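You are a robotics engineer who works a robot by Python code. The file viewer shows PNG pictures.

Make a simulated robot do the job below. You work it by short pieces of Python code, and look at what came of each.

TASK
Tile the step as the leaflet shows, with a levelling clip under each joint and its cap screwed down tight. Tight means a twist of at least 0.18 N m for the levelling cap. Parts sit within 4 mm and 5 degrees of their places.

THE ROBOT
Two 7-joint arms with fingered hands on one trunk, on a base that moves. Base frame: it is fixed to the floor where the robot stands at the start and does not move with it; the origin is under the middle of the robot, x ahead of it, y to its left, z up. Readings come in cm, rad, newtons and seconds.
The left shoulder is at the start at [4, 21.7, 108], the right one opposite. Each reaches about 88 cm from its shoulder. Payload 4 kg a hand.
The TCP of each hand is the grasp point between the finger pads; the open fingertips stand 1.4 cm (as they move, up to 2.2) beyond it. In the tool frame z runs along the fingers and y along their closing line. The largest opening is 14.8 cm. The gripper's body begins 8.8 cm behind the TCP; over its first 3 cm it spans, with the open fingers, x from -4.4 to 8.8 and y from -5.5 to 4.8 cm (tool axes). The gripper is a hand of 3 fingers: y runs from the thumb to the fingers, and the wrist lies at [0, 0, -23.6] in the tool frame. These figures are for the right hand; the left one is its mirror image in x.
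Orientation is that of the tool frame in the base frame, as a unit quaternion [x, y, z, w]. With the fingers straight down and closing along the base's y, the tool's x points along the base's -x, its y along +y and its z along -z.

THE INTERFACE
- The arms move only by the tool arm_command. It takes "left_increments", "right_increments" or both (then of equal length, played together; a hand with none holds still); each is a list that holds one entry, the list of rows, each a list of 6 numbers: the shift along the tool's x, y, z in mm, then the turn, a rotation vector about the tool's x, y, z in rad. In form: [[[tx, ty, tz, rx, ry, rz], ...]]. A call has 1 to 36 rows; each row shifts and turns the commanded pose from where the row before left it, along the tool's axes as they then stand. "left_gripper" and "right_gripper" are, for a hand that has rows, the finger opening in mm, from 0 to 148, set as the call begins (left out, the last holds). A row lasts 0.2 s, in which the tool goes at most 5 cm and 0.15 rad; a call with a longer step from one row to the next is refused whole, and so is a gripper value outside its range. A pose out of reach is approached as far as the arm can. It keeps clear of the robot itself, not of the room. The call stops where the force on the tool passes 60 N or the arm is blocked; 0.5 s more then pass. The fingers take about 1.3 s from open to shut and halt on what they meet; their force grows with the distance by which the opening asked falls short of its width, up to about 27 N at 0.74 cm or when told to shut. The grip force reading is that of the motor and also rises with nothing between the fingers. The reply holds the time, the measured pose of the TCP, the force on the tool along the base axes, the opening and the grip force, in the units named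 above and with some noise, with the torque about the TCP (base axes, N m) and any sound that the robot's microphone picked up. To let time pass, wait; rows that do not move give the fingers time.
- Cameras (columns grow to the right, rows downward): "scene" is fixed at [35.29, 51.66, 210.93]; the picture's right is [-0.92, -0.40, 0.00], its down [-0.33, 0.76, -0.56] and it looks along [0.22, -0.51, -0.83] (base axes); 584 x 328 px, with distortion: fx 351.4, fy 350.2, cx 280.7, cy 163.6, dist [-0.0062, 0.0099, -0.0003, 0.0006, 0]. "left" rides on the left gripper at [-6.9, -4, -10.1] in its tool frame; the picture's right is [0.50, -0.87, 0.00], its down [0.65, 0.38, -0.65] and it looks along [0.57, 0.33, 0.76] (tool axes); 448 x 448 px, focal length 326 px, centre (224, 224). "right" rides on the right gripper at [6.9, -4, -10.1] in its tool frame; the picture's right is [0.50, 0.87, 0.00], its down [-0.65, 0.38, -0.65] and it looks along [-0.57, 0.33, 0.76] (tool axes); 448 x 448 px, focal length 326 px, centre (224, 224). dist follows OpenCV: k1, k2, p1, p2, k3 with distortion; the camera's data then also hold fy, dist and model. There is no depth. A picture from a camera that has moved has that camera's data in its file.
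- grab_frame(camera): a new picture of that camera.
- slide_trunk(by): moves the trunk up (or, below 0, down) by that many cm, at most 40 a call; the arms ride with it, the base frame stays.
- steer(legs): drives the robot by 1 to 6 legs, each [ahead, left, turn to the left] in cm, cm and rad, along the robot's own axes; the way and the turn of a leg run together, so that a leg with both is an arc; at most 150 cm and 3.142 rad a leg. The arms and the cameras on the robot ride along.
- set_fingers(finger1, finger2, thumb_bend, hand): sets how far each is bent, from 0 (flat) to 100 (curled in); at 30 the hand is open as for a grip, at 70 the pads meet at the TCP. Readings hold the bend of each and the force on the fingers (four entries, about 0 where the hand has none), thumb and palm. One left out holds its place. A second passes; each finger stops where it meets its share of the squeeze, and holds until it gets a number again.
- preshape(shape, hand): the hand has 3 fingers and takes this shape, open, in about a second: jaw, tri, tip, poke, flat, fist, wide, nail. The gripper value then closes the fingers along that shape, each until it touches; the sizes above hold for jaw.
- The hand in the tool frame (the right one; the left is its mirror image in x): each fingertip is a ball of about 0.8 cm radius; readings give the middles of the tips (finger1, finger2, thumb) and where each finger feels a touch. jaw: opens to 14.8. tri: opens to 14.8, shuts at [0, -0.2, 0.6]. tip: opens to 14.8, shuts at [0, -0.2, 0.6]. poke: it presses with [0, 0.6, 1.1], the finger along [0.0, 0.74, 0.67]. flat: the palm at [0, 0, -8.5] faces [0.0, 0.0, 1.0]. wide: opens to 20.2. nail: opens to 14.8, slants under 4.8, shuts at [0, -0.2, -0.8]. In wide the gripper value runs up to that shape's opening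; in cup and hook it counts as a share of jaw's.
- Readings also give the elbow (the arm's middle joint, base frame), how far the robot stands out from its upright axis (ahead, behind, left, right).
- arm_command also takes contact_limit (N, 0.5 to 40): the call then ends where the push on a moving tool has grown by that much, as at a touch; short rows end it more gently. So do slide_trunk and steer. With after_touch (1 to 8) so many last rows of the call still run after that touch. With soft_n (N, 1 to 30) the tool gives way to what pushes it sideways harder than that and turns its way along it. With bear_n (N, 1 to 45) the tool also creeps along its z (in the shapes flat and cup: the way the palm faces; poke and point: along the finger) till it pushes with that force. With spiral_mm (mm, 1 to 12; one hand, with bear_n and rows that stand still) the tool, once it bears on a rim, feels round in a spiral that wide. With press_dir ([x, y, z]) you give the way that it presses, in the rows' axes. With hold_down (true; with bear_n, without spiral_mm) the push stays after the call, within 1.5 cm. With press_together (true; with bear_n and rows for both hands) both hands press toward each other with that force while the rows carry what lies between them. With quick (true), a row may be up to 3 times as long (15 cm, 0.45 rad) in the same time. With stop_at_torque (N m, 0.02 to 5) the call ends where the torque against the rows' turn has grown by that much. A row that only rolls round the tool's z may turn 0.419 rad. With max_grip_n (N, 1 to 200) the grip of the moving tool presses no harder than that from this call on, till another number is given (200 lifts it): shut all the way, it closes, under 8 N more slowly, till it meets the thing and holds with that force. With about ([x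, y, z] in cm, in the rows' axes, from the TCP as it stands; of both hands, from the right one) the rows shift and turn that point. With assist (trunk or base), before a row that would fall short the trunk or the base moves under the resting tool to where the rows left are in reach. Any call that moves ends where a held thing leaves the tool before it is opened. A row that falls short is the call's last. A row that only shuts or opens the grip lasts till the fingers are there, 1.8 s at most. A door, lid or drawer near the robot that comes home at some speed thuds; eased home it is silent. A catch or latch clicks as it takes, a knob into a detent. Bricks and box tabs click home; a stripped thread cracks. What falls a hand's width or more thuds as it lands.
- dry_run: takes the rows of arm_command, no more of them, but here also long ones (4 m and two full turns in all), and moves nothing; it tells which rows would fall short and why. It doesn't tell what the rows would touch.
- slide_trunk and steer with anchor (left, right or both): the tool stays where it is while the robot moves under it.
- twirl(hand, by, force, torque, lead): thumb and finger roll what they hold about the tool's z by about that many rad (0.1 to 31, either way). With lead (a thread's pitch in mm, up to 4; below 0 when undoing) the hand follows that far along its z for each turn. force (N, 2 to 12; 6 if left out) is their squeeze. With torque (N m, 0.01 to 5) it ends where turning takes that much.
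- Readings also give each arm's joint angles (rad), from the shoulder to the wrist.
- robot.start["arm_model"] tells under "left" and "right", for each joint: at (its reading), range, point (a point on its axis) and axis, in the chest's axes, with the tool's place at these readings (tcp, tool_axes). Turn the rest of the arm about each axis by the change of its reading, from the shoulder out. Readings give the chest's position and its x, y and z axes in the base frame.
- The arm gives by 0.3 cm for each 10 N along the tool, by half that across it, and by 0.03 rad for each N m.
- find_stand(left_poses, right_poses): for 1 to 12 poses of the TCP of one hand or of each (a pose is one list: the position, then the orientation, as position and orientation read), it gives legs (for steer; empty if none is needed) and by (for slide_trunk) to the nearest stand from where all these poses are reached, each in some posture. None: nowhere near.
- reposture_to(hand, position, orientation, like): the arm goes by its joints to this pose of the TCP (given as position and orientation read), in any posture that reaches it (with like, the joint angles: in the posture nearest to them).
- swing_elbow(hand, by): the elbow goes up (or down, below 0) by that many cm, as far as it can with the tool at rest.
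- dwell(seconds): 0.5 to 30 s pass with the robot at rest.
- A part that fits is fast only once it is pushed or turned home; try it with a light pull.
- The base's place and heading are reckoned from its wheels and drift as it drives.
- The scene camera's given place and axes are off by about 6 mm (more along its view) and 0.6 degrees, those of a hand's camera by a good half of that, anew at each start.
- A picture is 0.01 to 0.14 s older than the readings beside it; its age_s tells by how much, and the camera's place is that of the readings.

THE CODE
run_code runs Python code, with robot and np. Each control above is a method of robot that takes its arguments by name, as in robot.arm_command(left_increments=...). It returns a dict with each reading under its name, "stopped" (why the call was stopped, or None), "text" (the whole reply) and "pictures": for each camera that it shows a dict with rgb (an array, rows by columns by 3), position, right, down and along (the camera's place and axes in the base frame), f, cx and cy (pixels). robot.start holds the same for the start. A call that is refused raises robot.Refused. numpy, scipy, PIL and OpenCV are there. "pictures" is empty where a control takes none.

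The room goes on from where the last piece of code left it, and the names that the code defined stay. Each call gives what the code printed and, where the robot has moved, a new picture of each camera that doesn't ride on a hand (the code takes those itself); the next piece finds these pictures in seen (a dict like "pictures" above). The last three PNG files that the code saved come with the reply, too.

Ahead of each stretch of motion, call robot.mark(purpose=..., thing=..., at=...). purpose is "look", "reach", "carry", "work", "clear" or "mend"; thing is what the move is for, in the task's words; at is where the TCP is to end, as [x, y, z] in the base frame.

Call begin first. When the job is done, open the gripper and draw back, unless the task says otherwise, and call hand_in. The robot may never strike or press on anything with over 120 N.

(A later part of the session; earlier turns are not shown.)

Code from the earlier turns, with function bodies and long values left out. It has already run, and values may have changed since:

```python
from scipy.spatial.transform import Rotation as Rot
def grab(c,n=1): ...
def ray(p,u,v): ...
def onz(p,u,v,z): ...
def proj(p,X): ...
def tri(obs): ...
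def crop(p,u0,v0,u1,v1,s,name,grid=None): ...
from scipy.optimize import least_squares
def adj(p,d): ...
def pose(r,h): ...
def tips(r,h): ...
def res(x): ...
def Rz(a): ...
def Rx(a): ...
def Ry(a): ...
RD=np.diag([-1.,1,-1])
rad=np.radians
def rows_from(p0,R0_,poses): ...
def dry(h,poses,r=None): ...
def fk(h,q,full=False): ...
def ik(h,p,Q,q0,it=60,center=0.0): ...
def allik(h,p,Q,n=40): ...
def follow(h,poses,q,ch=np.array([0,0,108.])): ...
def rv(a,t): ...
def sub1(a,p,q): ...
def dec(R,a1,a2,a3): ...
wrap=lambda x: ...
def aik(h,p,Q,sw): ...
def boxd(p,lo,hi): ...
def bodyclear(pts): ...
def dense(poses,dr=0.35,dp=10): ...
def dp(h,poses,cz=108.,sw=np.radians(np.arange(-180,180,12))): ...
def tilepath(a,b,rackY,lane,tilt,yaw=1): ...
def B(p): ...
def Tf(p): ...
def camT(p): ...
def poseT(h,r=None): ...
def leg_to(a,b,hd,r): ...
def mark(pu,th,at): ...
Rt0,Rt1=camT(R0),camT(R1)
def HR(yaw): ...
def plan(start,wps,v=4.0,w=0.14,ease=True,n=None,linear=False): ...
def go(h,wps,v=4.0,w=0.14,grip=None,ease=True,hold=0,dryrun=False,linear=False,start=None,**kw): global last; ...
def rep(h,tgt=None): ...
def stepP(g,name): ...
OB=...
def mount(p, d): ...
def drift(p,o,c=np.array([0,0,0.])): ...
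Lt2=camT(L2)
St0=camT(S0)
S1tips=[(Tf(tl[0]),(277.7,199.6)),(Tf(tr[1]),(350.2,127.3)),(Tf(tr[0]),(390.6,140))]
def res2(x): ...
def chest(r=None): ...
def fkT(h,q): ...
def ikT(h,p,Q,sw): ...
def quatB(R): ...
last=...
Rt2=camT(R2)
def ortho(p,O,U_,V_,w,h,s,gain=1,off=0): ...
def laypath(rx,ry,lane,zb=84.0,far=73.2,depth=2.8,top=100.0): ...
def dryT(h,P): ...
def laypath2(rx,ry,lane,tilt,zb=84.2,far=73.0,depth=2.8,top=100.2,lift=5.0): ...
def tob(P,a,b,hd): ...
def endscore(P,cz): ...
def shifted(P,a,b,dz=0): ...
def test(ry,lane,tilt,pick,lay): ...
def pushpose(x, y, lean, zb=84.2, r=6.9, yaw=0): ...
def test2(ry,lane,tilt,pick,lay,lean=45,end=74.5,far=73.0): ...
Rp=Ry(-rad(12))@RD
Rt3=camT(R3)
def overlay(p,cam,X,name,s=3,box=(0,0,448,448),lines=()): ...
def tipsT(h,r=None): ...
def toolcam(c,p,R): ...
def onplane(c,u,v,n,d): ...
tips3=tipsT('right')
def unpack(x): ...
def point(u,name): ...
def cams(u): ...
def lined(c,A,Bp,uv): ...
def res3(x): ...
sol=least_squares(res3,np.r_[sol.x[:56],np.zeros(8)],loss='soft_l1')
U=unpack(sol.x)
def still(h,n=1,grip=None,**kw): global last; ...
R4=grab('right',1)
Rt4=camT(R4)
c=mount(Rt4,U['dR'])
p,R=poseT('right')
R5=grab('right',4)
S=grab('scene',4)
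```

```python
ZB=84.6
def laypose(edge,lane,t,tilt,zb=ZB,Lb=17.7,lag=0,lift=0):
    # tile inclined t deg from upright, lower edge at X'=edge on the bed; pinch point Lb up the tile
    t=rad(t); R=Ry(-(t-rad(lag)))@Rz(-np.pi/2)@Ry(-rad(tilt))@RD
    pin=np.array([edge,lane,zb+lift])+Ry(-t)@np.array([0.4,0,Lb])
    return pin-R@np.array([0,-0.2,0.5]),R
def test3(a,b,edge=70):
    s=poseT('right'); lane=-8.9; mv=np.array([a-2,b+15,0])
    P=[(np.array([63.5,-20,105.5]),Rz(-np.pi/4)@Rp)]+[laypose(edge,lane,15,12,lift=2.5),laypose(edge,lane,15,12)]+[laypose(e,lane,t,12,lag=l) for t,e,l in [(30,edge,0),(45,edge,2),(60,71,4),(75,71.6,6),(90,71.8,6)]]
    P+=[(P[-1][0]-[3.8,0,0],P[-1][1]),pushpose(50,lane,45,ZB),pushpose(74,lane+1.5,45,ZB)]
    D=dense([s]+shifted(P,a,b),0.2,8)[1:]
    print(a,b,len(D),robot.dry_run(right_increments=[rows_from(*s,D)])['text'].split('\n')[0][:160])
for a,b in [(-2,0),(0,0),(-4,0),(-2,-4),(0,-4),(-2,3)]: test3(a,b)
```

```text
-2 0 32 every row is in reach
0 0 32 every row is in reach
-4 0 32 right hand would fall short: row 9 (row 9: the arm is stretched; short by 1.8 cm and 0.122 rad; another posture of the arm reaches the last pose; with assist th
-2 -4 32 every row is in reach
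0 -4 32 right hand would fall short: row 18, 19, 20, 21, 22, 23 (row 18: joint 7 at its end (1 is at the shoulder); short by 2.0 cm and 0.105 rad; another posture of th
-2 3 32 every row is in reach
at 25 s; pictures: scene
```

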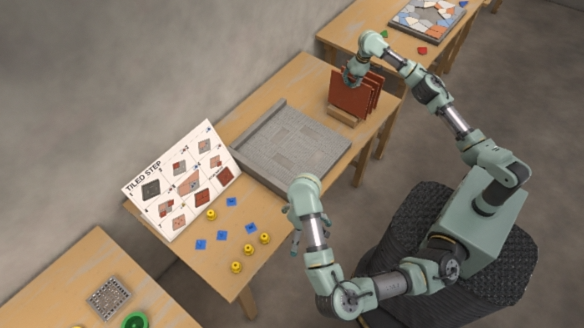

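```python
last=robot.steer(legs=[leg_to(-2,0,0,last)]); rep('right'); print(last['robot x, y, heading'])
lane=-8.9
wp=[(np.array([64.3,-20,105.8]),Rz(-np.pi/4)@Rp),laypose(69,lane,14,12,lift=2.5)]
go('right',wp,dryrun=True,v=3,w=0.12)
R5=grab('right',2); crop(R5,0,0,448,448,2,'r.png',20)
```

```text
t26.9 right p[ 66.64 -32.49 104.23] F[-0.41 -0.01 -6.9 ] M[ 0.06 -0.02 -0.03] gap 0.94 grip 27.6 ff[0.1, 0.0, 0.0, 0.1, 24.0, 0.0] q[ 1.84  0.42 -1.39  0.58  2.17 -2.14 -0.67] stopped=None
[-1.81, 0.65, -0.277]
15 every row is in reach
right fingertips at the last pose, as now bent (base frame): [[61.0, -25.9, 104.7], [60.7, -26.8, 104.8], [59.2, -26.1, 104.2]]
at 27 s; pictures: scene, r.png
```

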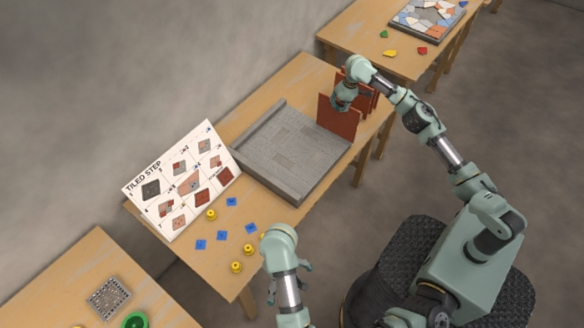

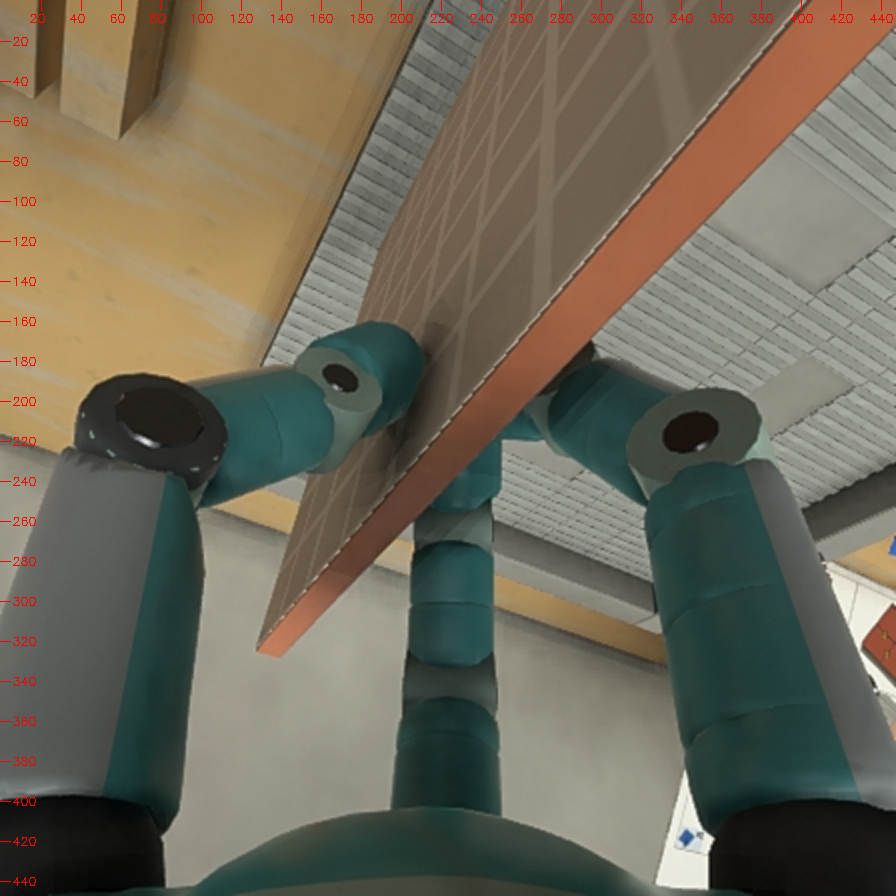

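```python
wp=[(np.array([64.3,-20,105.8]),Rz(-np.pi/4)@Rp),laypose(69,-9.3,14,12,lift=2.5)]
go('right',wp,v=3,w=0.12,hold=2); print(last['right_mean force'],last['right_fingertips'])
R6=grab('right',6); crop(R6,0,0,448,448,3,'r.png',20); L6=grab('left',6); crop(L6,0,0,448,448,2,'l.png',20); S=grab('scene',6); crop(S,215,60,375,220,7,'s1.png',10)
```

```text
t30.6 right p[ 65.06  -9.17 104.97] F[-0.94 -1.1  -6.3 ] M[-0.02  0.09 -0.04] gap 0.94 grip 27.4 ff[0.1, 0.0, 0.1, 0.0, 25.2, 0.1] q[ 1.97 -0.01 -1.83  0.65  2.39 -2.05  1.32] stopped=None err[-0.13  0.02  0.08] [-0.0, 0.001, -0.001] right joints allow a turn about the tool's z of: [1.92, -4.538]
[-0.06, 0.31, -6.04] [[0.75, 0.54, 0.29], [-0.39, 0.56, 0.38], [0.04, -1.29, 0.55]]
at 31 s; pictures: scene, r.png, l.png, s1.png
```

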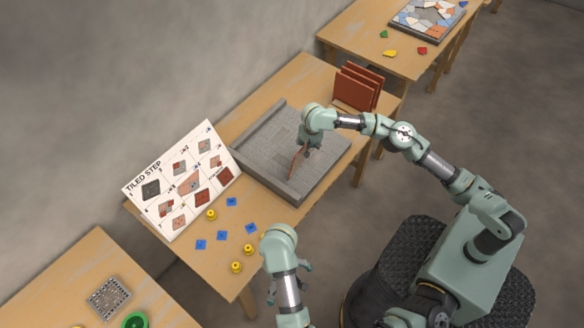

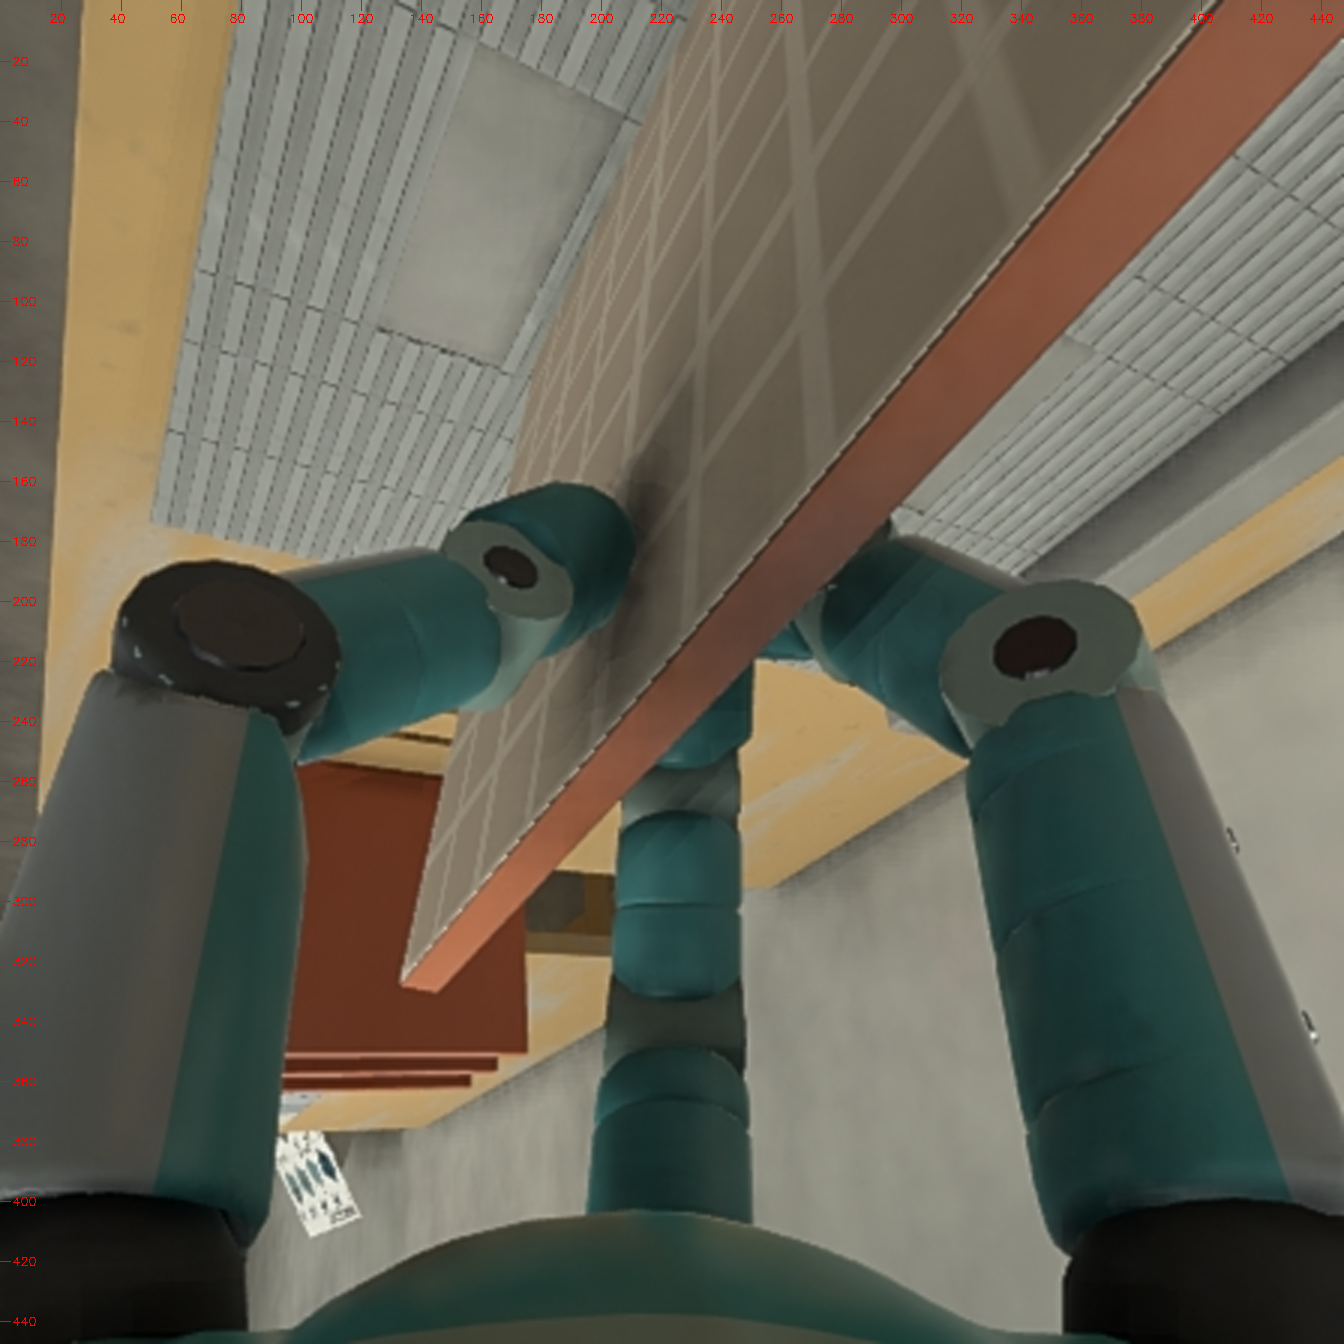

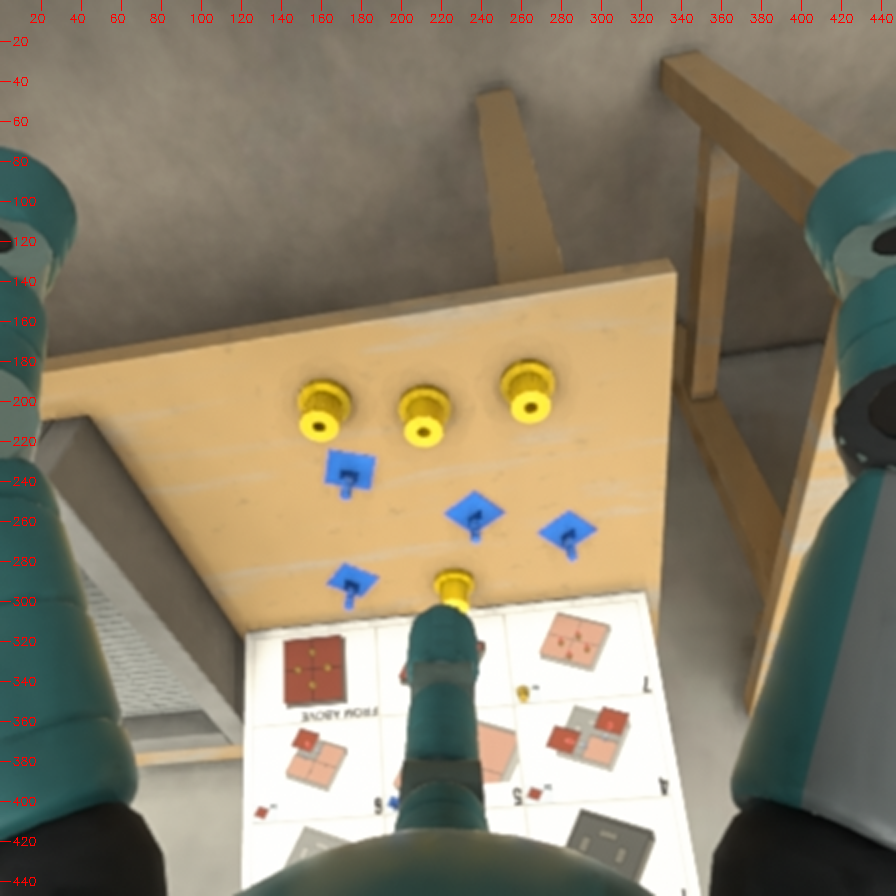

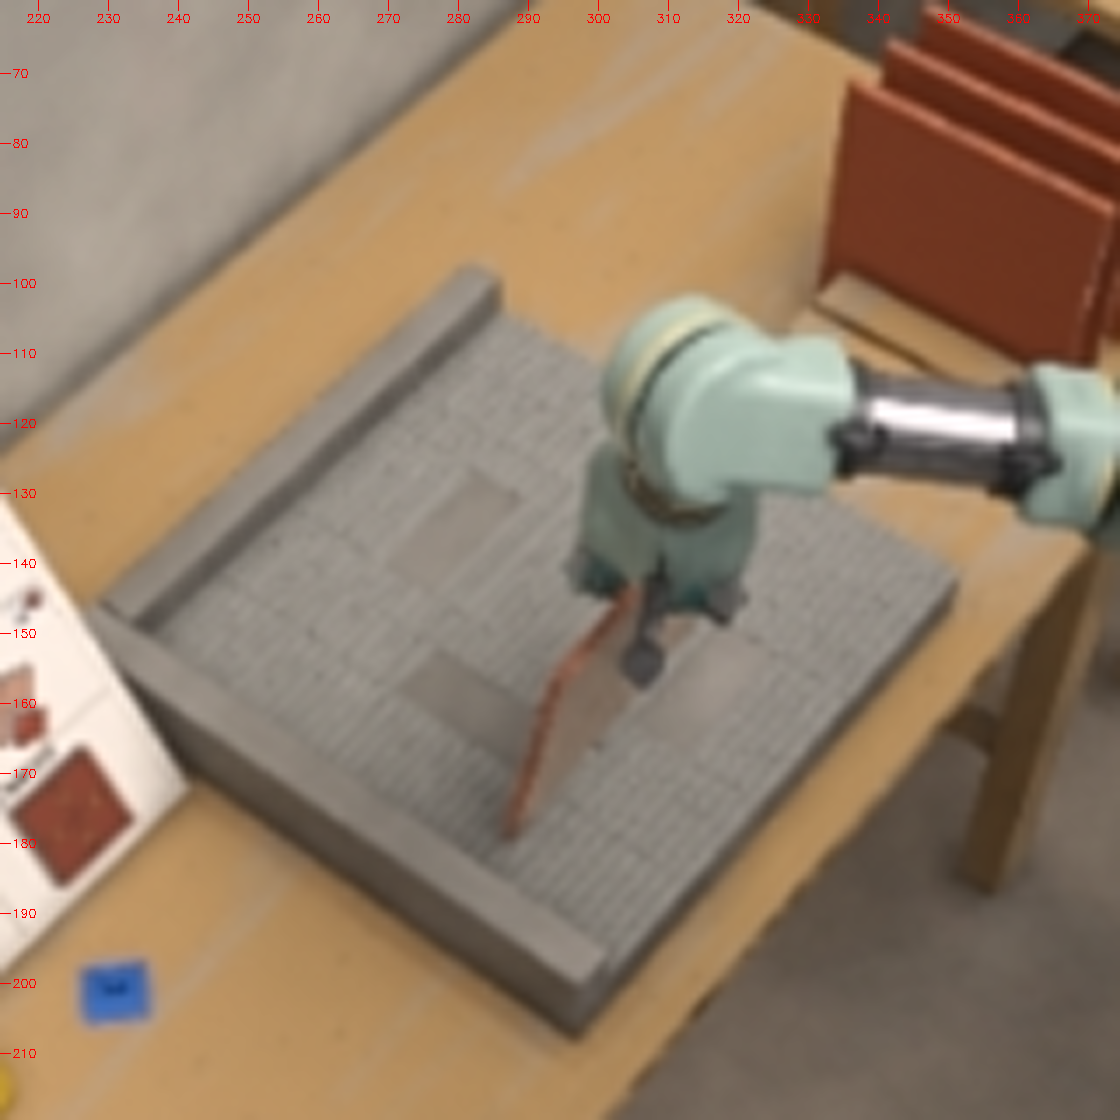

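```python
VIEWS=[dict(c='R',cam=Rt0,st=0,ob=OB['R0']),dict(c='R',cam=Rt1,st=1,ob=OB['R1']),dict(c='R',cam=Rt2,st=1,ob=OB['R2']),dict(c='R',cam=Rt3,st=1,ob=OB['R3']),dict(c='R',cam=Rt4,st=1,ob={}),
       dict(c='L',cam=Lt2,st=1,ob=OB['L2']),dict(c='S',cam=St0,st=0,ob=OB['S'])]
Rt6,Lt6=camT(R6),camT(L6)
VIEWS+=[dict(c='R',cam=Rt6,st=2,ob={'nr top':(49.5,173),'N nl':(158.5,15),'N fl':(207,39),'N fr':(166,122),'N nr':(126,109),'t2 ft':(175.3,350.3),'t3 ft':(165.5,353),'t4 ft':(156.7,358.7)}),
        dict(c='L',cam=Lt6,st=2,ob={'capB':(159,212.5),'capC':(211,215.3),'capD':(264.8,203.2),'clipB':(174,234.3),'clipC':(236.7,255.5),'clipD':(283.5,265),'clipA':(175.8,289.5),'nl out bot':(43.5,207)})]
VIEWS[-2]['ob']={k:v for k,v in VIEWS[-2]['ob'].items() if k[0]!='t'}
NST=3; EXTRA=[]
def unpack(x):
    u=dict(g=x[:12],dR=x[12:18],dL=x[18:24],dS=x[24:30],xy=x[33:49].reshape(8,2),hcap=x[49],rack=x[50:56],ln=x[56:60],dx=x[60:64])
    u['ods']=[x[30:33],np.zeros(3)]+list(x[64:].reshape(-1,3)); return u
def vcam(u,v): return drift(mount(v['cam'],u['d'+v['c']]),u['ods'][v['st']])
def toW(u,st_,p): o=u['ods'][st_]; return Rz(o[2])@np.array(p,float)+np.r_[o[:2],0]
def toO(u,st_,p): o=u['ods'][st_]; return Rz(-o[2])@(np.array(p,float)-np.r_[o[:2],0])
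def res4(x):
    u=unpack(x); o=[u['dR'][:3]/0.25,u['dR'][3:]/0.005,u['dL'][:3]/0.25,u['dL'][3:]/0.005,u['dS'][:3]/0.6,u['dS'][3:]/0.01,u['ln']/0.3,u['dx']/0.2,[(u['rack'][4]-20),u['rack'][5]]]
    o.append(u['ods'][0]/[0.5,0.5,0.01]); o+=[(b-a)/[0.4,0.4,0.006] for a,b in zip(u['ods'][1:-1],u['ods'][2:])]
    for v in VIEWS:
        if v['ob']: o.append((proj(vcam(u,v),[point(u,n) for n in v['ob']])-np.array(list(v['ob'].values()))).ravel()/v.get('sd',0.7))
    for P,uv in S1tips: o.append((proj(mount(St0,u['dS']),P)[0]-uv)/0.7)
    c3=mount(Rt3,u['dR']); o.append((proj(c3,tips3[1])[0]-proj(Rt3,tips3[1])[0]-[-0.7,0])/[1,3])
    near=Lt2['position']+13*Lt2['along']; o.append((proj(mount(Lt2,u['dL']),near)[0]-proj(Lt2,near)[0]-[-1,2])/[1.5,3])
    for t,uv in [('t1',(325,0)),('t1',(238,120)),('t2',(144.5,0)),('t2',(92,175))]:
        A=point(u,t+' ft'); o.append([lined(c3,A,0.3*A+0.7*point(u,t+' nt'),uv)/1.0])
    for f in EXTRA: o.append(np.atleast_1d(f(u)))
    return np.concatenate(o)
def refit(show=2):
    global sol,U,XS
    x=np.r_[XS,np.tile(XS[-3:] if len(XS)>64 else np.zeros(3),(64+3*(NST-2)-len(XS))//3)]
    sol=least_squares(res4,x,loss='soft_l1'); XS=sol.x; U=unpack(XS)
    with np.printoptions(precision=3):
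        print('cost',round(sol.cost,1),len(sol.fun))
        for k in ['g','dR','dL','ods']: print(k,U[k])
    for v in VIEWS[-show:]:
        e=proj(vcam(U,v),[point(U,n) for n in v['ob']])-np.array(list(v['ob'].values())); print(v['c'],e.std().round(2),[(n,x.round(1)) for n,x in zip(v['ob'],e) if abs(x).max()>1.2])
XS=sol.x; refit()
p,R=poseT('right'); c=mount(Rt6,U['dR']); sc=drift(drift(mount(St0,U['dS']),U['ods'][0]),np.r_[toO(U,2,[0,0,0])[:2],-U['ods'][2][2]])
pin=p+R@np.array([0,-0.2,0.5])
def tileP(x,a,b,cc): return pin+Rot.from_rotvec(x[:3]).as_matrix()@Ry(-rad(11))@np.array([cc+x[3],a+x[4],b+x[5]])
def rt(x):
    o=[proj(c,tileP(x,-10,2.3,-0.4))[0]-(133.3,326.5),proj(c,tileP(x,-10,2.3,0.4))[0]-(145,330),[lined(c,tileP(x,-10,2.3,-0.4),tileP(x,4,2.3,-0.4),(405,0)),lined(c,tileP(x,-10,-17.7,-0.4),tileP(x,4,-17.7,-0.4),(227,0)),lined(c,tileP(x,-10,-17.7,-0.4),tileP(x,4,-17.7,-0.4),(190,90)),lined(c,tileP(x,-10,-17.7,-0.4),tileP(x,-10,2,-0.4),(152,238)),lined(c,tileP(x,-10,-17.7,-0.4),tileP(x,-10,2,-0.4),(170,158))],
       (proj(sc,tileP(x,10,2.3,0))[0]-(294,156.5))*0.5,(proj(sc,tileP(x,10,-17.7,0))[0]-(287.5,179.5))*0.5,x[3:]/[0.1,0.2,0.3]]
    return np.concatenate(o)
s2=least_squares(rt,np.zeros(6)); print(np.degrees(s2.x[:3]),s2.x[3:],s2.fun)
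print([tileP(s2.x,a,b,-0.4) for a,b in [(10,-17.7),(-10,-17.7),(10,2.3),(-10,2.3)]]); print('wall',toO(U,2,point(U,'nl bed')),toO(U,2,point(U,'in bed')))
```

```text
cost 90.0 334
g [95.858  2.673  0.003 84.496  3.789  2.904 38.021  2.765 20.197 10.087  4.892  2.092]
dR [ 0.007 -0.135 -0.437 -0.004  0.005 -0.004]
dL [-0.042 -0.035 -0.201 -0.002  0.002 -0.003]
ods [array([ 0.243, -0.28 , -0.002]), array([0., 0., 0.]), array([-0.09 ,  0.035, -0.006])]
R 0.53 []
L 0.24 []
[-0.3   1.35  3.52] [-0.25 -0.14  0.19] [ 0.17  0.56  1.59 -0.51  0.   -1.82  0.65 -0.18 -1.67  0.36 -0.07 -0.15  0.35 -2.48 -0.71  0.64]
[array([66.67,  0.63, 87.04]), array([ 67.9 , -19.34,  87.12]), array([ 63.32,   0.51, 106.75]), array([ 64.55, -19.45, 106.84])]
wall [57.91  2.86 84.5 ] [95.93  3.17 84.5 ]
at 31 s; pictures: none, as the robot has not moved
```

```python
def lp(edge,lane,t,hand_t,tilt,tw=0,zb=84.5,Lb=17.6,lift=0):
    t=rad(t); R=Ry(-rad(hand_t))@Rz(-np.pi/2-rad(tw))@Ry(-rad(tilt))@RD
    pin=np.array([edge,lane,zb+lift])+Ry(-t)@np.array([0.4,0,Lb])
    return pin-R@np.array([0,-0.2,0.5]),R
w1=lp(68,-8.7,12,16,12,3.0,lift=0.8); w2=lp(68,-8.7,12,16,12,3.0,lift=-0.6)
print(w1[0],w2[0])
go('right',[w1],v=1.2,w=0.05)
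go('right',[w2],v=0.25,contact_limit=3,ease=False)
```

```text
[ 64.79  -8.61 103.13] [ 64.79  -8.61 101.73]
t32.4 right p[ 64.89  -8.64 103.1 ] F[ 0.33  1.03 -6.8 ] M[-0.02  0.06  0.01] gap 0.94 grip 26.8 ff[0.0, 0.1, 0.0, 0.1, 25.4, 0.1] q[ 1.98  0.03 -1.88  0.78  2.37 -1.95  1.41] stopped=None err[ 0.1  -0.03 -0.03] [0.003, 0.004, -0.0] right joints allow a turn about the tool's z of: [1.92, -4.712]
t34.3 right p[ 64.9   -8.53 102.14] F[-1.39  0.13 -4.9 ] M[-0.02  0.08 -0.02] gap 0.95 grip 26.8 ff[0.1, 0.0, 0.1, 0.1, 26.0, 0.0] q[ 1.97  0.04 -1.88  0.82  2.34 -1.92  1.42] stopped=stopped in row 6 (right hand): the force on the tool changed by as much as was asked; the commanded pose now lies on the row's line, as far along as the tool got err[0.11 0.08 0.41] [-0.003, -0.002, 0.001] right joints allow a turn about the tool's z of: [1.92, -4.712] stopped in row 6 (right hand): the force on the tool changed by as much as was asked; the commanded pose now lies on the row's line, as far along as the tool got
at 34 s; pictures: scene
```

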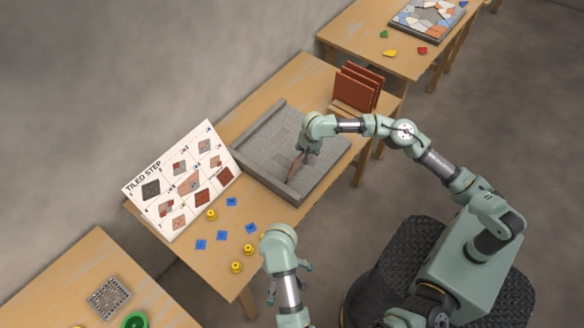

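```python
ZB=84.35
wp=[lp(e,-8.7,t,ht,12,3.0,zb=ZB) for t,ht,e in [(20,22,68),(30,31,68),(40,40,68),(50,49,68.3),(60,58,69.4)]]
go('right',wp,v=2.5,w=0.11,hold=2); print(last['right_mean force'],last['right_fingertips'])
R7=grab('right',3); crop(R7,0,0,448,448,2,'r.png',20); S=grab('scene',6); crop(S,215,80,375,240,6,'s1.png',10)
```

```text
t36.7 right p[53.99 -8.62 93.89] F[-1.9   0.09 -3.6 ] M[-0.   -0.1  -0.02] gap 0.99 grip 26.9 ff[0.0, 0.0, 0.0, 0.0, 27.6, 0.0] q[ 2.06  0.18 -2.21  2.14  1.42 -1.81  2.85] stopped=None err[-0.07 -0.01 -0.04] [0.003, -0.008, 0.0] right joints allow a turn about the tool's z of: [0.175, -5.934]
[-1.26, 0.13, -1.87] [[0.56, 0.54, 0.28], [-0.39, 0.56, 0.38], [0.04, -1.29, 0.55]]
at 37 s; pictures: scene, r.png, s1.png
```

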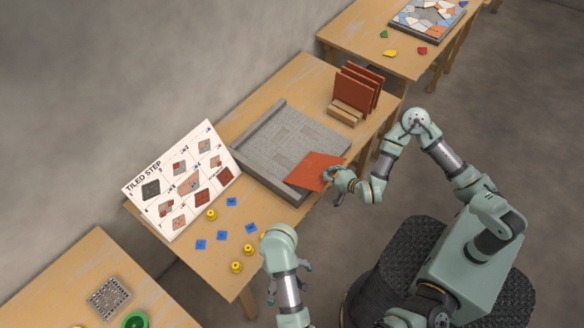

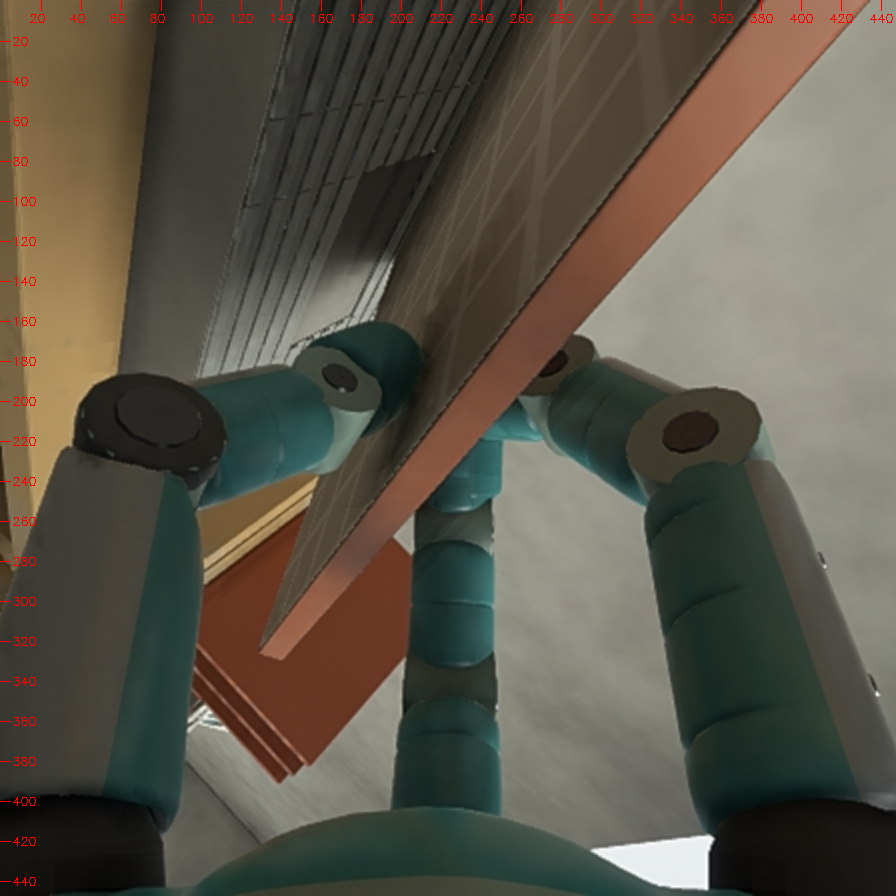

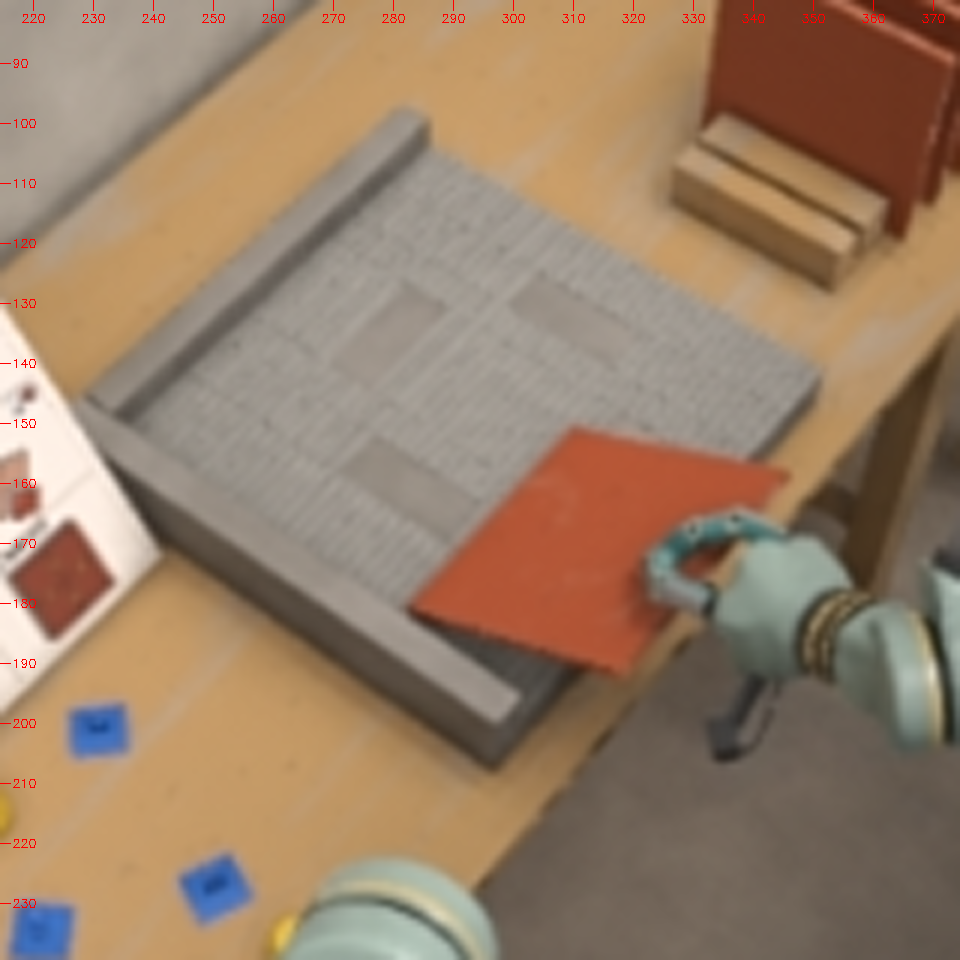

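```python
wp=[lp(e,-8.7,t,ht,12,2.0,zb=ZB) for t,ht,e in [(70,67,70.6),(80,76,71.5),(87,82,71.9)]]
fin=lp(71.9,-8.7,90,84,12,2.0,zb=ZB); print(fin[0])
go('right',wp+[fin,(fin[0]-[3.8,0,0],fin[1])],v=2.0,w=0.1,dryrun=True); print(Tf(last['right_elbow']))
```

```text
[53.83 -8.6  85.  ]
8 every row is in reach
right fingertips at the last pose, as now bent (base frame): [[46.4, -21.6, 85.4], [46.0, -22.5, 85.4], [46.1, -22.2, 83.6]]
[ 34.79 -26.04 123.24]
at 37 s; pictures: scene
```

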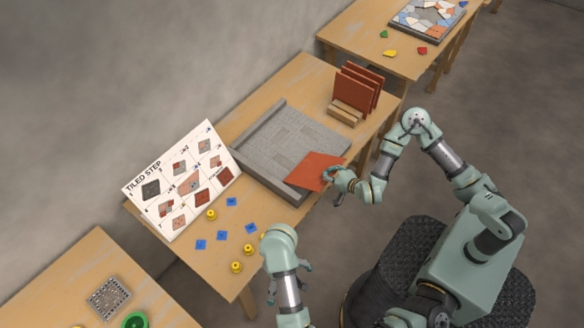

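```python
go('right',wp,v=2.0,w=0.1,hold=2); print(last['right_mean force'],last['right_fingertips'])
R7=grab('right',3); crop(R7,0,0,448,448,2,'r.png',20); S=grab('scene',6); crop(S,215,80,375,240,6,'s1.png',10)
```

```text
t38.7 right p[53.9  -8.79 85.91] F[-0.11 -0.34 -2.7 ] M[ 0.02 -0.2  -0.03] gap 1.0 grip 26.6 ff[0.0, 0.0, 0.0, 0.0, 27.9, 0.0] q[ 1.27  0.32 -1.89  2.07  0.95 -2.69  3.02] stopped=None err[ 0.01 -0.18 -0.03] [-0.003, 0.003, -0.005] right joints allow a turn about the tool's z of: [1.571, -6.283]
[-0.1, -0.34, -3.1] [[0.56, 0.54, 0.28], [-0.39, 0.56, 0.38], [-0.01, -1.42, 0.51]]
at 39 s; pictures: scene, r.png, s1.png
```

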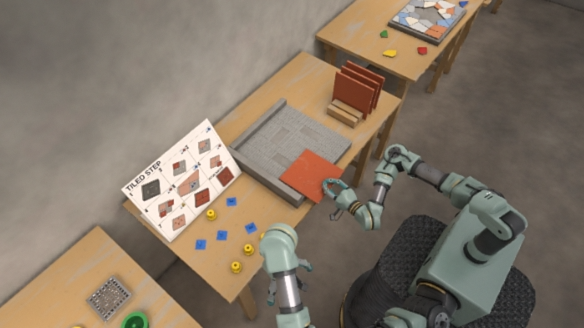

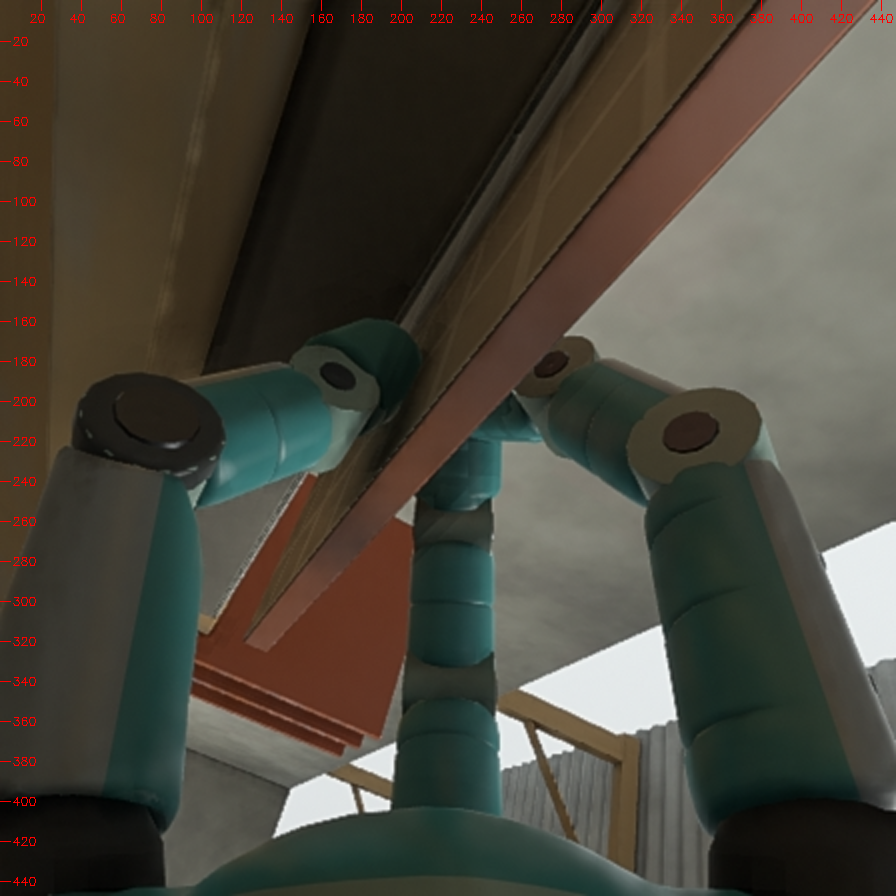

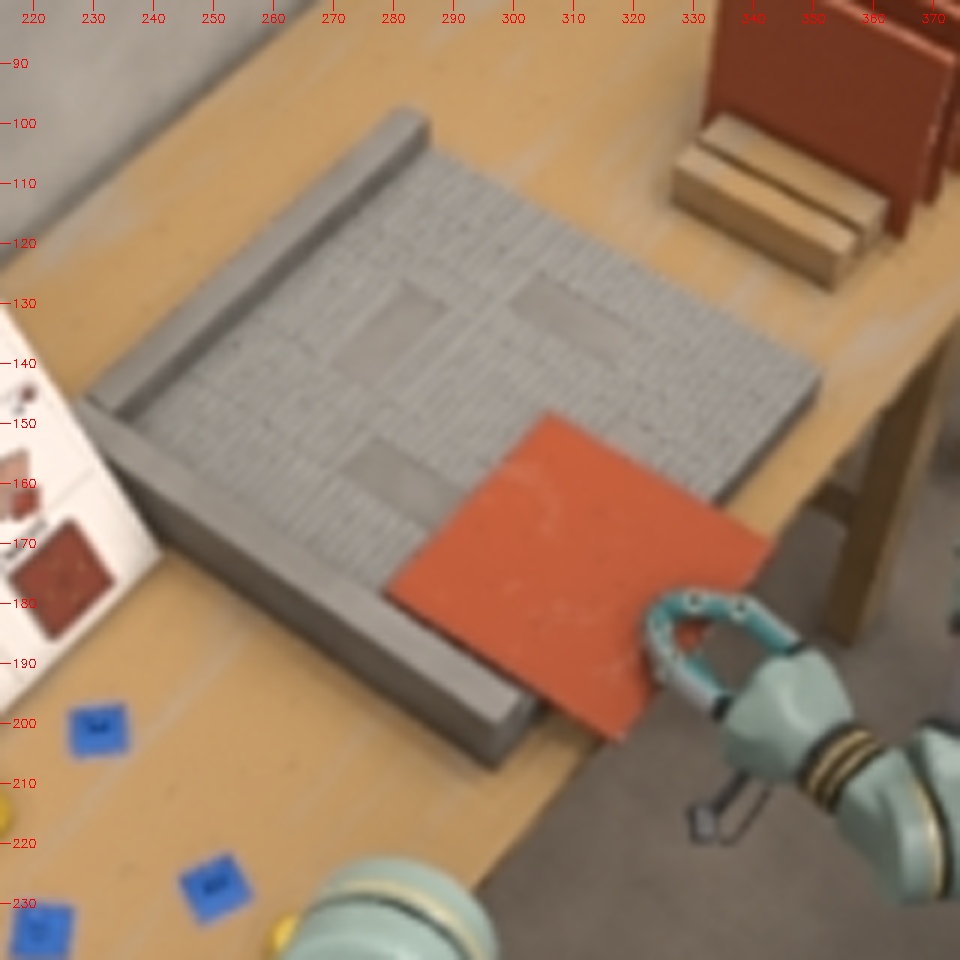

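```python
fin=lp(71.9,-8.8,90,83,12,2.0,zb=ZB-0.25)
go('right',[fin],v=0.25,ease=False,contact_limit=3,hold=2); print(last.get('right_mean force'),tipsT('right'))
R7=grab('right',3); crop(R7,0,0,448,448,2,'r.png',20)
```

```text
t40.1 right p[53.94 -8.65 85.42] F[ 0.48 -0.59 -2.9 ] M[ 0.   -0.2  -0.06] gap 0.99 grip 26.9 ff[0.1, 0.1, 0.0, 0.1, 27.0, 0.1] q[ 1.22  0.33 -1.85  2.06  0.85 -2.65  2.93] stopped=stopped in row 4 (right hand): the force on the tool changed by as much as was asked; the commanded pose now lies on the row's line, as far along as the tool got err[0.1  0.05 0.66] [-0.002, 0.012, 0.001] right joints allow a turn about the tool's z of: [1.571, -6.283] stopped in row 4 (right hand): the force on the tool changed by as much as was asked; the commanded pose now lies on the row's line, as far along as the tool got
None [[54.4  -8.18 85.92]
 [54.3  -9.13 85.92]
 [54.24 -8.72 83.94]]
at 40 s; pictures: scene, r.png
```

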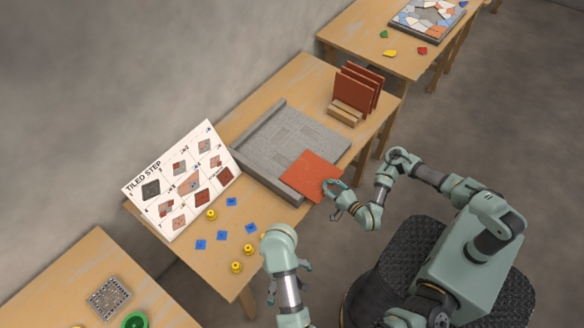

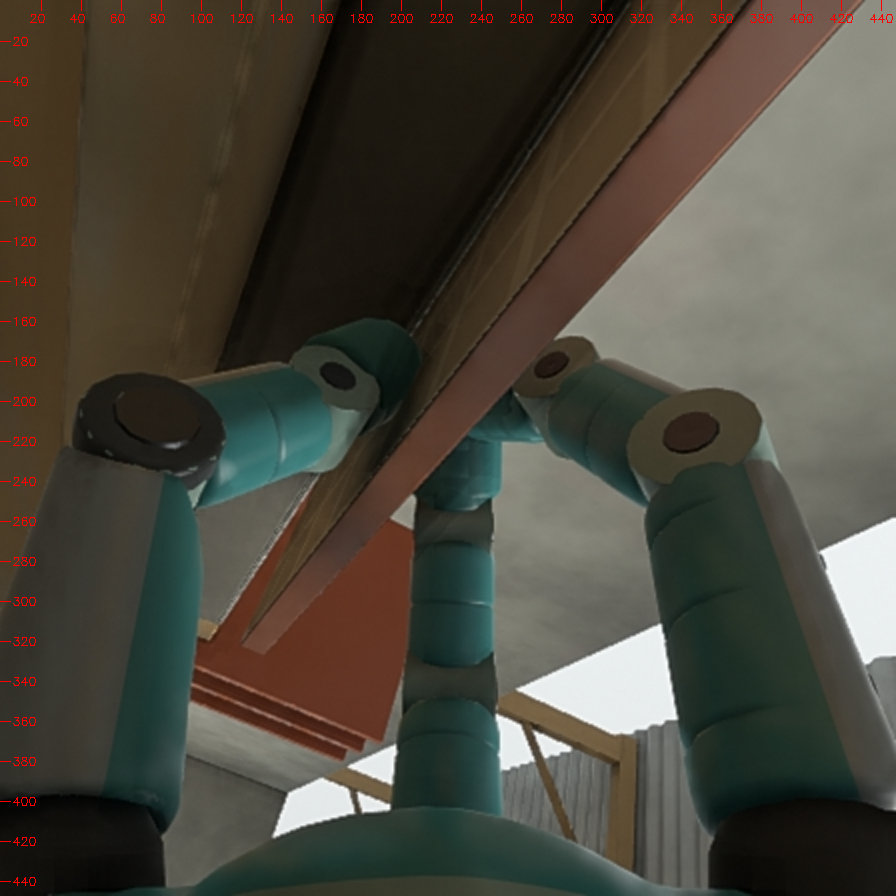

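```python
p,R=poseT('right')
go('right',[(p-[0,0,0.3],R)],v=0.3,ease=False,hold=3); print(last.get('right_mean force'),tipsT('right'))
R7=grab('right',3); crop(R7,0,0,448,448,2,'r.png',20)
```

```text
t40.9 right p[53.93 -8.64 85.38] F[-0.56 -0.58  4.5 ] M[-0.04 -0.19 -0.04] gap 0.99 grip 27.4 ff[0.0, 0.0, 0.0, 0.0, 24.0, 0.1] q[ 1.22  0.33 -1.85  2.06  0.84 -2.65  2.93] stopped=None err[-0.01  0.01  0.26] [0.0, -0.006, 0.002] right joints allow a turn about the tool's z of: [1.571, -6.283]
[-1.27, 0.46, 3.03] [[54.39 -8.17 85.88]
 [54.29 -9.12 85.88]
 [54.21 -8.72 84.01]]
at 41 s; pictures: scene, r.png
```

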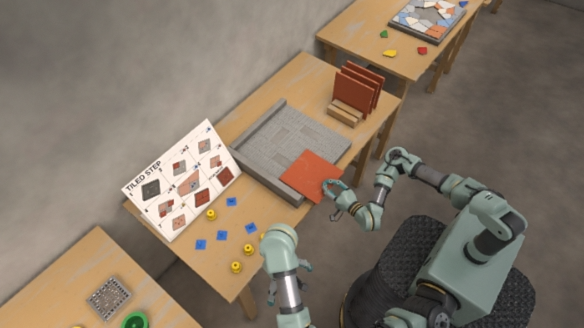

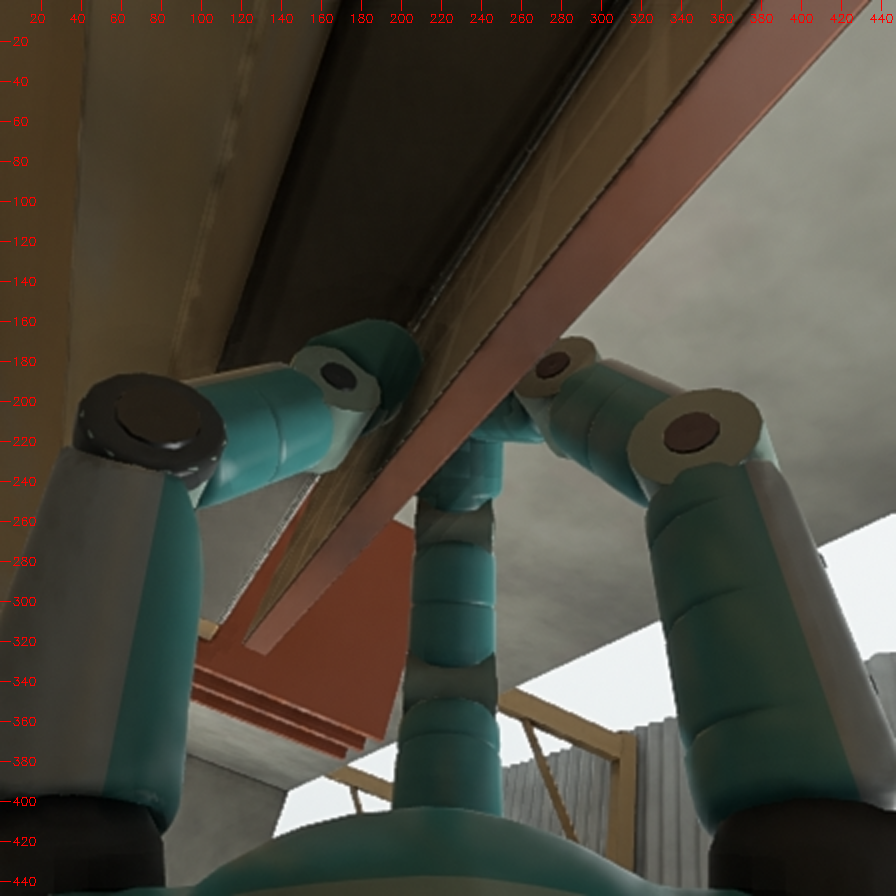

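```python
ZB=84.55
mark('clear','first tile',[49.6,-8.6,85.5])
still('right',1,33)
p,R=poseT('right'); print(tipsT('right'))
go('right',[(p+[-4.2,0,0.25],R)],v=1.5)
print(tipsT('right'))
R7=grab('right',3); crop(R7,0,0,448,448,2,'r.png',20); S7=grab('scene',8); crop(S7,215,80,375,240,7,'s1.png',10)
```

```text
t43.3 right p[53.96 -8.66 85.42] F[ 0.05 -0.19  0.2 ] M[0.   0.   0.04] gap 3.41 grip 0.1 ff[0.1, 0.0, 0.1, 0.0, 0.0, 0.1] q[ 1.22  0.33 -1.85  2.06  0.84 -2.65  2.93] stopped=None right joints allow a turn about the tool's z of: [1.571, -6.283]
[[2.12, 1.2, 0.52], [-2.19, 1.24, 0.66], [0.02, -2.53, 0.61]] [61.0, 61.0, 61.0]
[[ 55.06  -6.73  86.55]
 [ 54.29 -10.97  86.56]
 [ 54.23  -8.69  82.83]]
t44.6 right p[49.78 -8.77 85.37] F[-0.4  0.3  0. ] M[-0.01  0.01 -0.01] gap 3.4 grip 0.1 ff[0.0, 0.1, 0.1, 0.1, 0.0, 0.0] q[ 0.99  0.35 -1.65  2.18  0.72 -2.78  2.77] stopped=None err[ 0.02 -0.11 -0.3 ] [0.008, 0.008, -0.0] right joints allow a turn about the tool's z of: [1.396, -5.76]
[[ 50.89  -6.85  86.5 ]
 [ 50.13 -11.09  86.48]
 [ 50.05  -8.78  82.85]]
at 45 s; pictures: scene, r.png, s1.png
```

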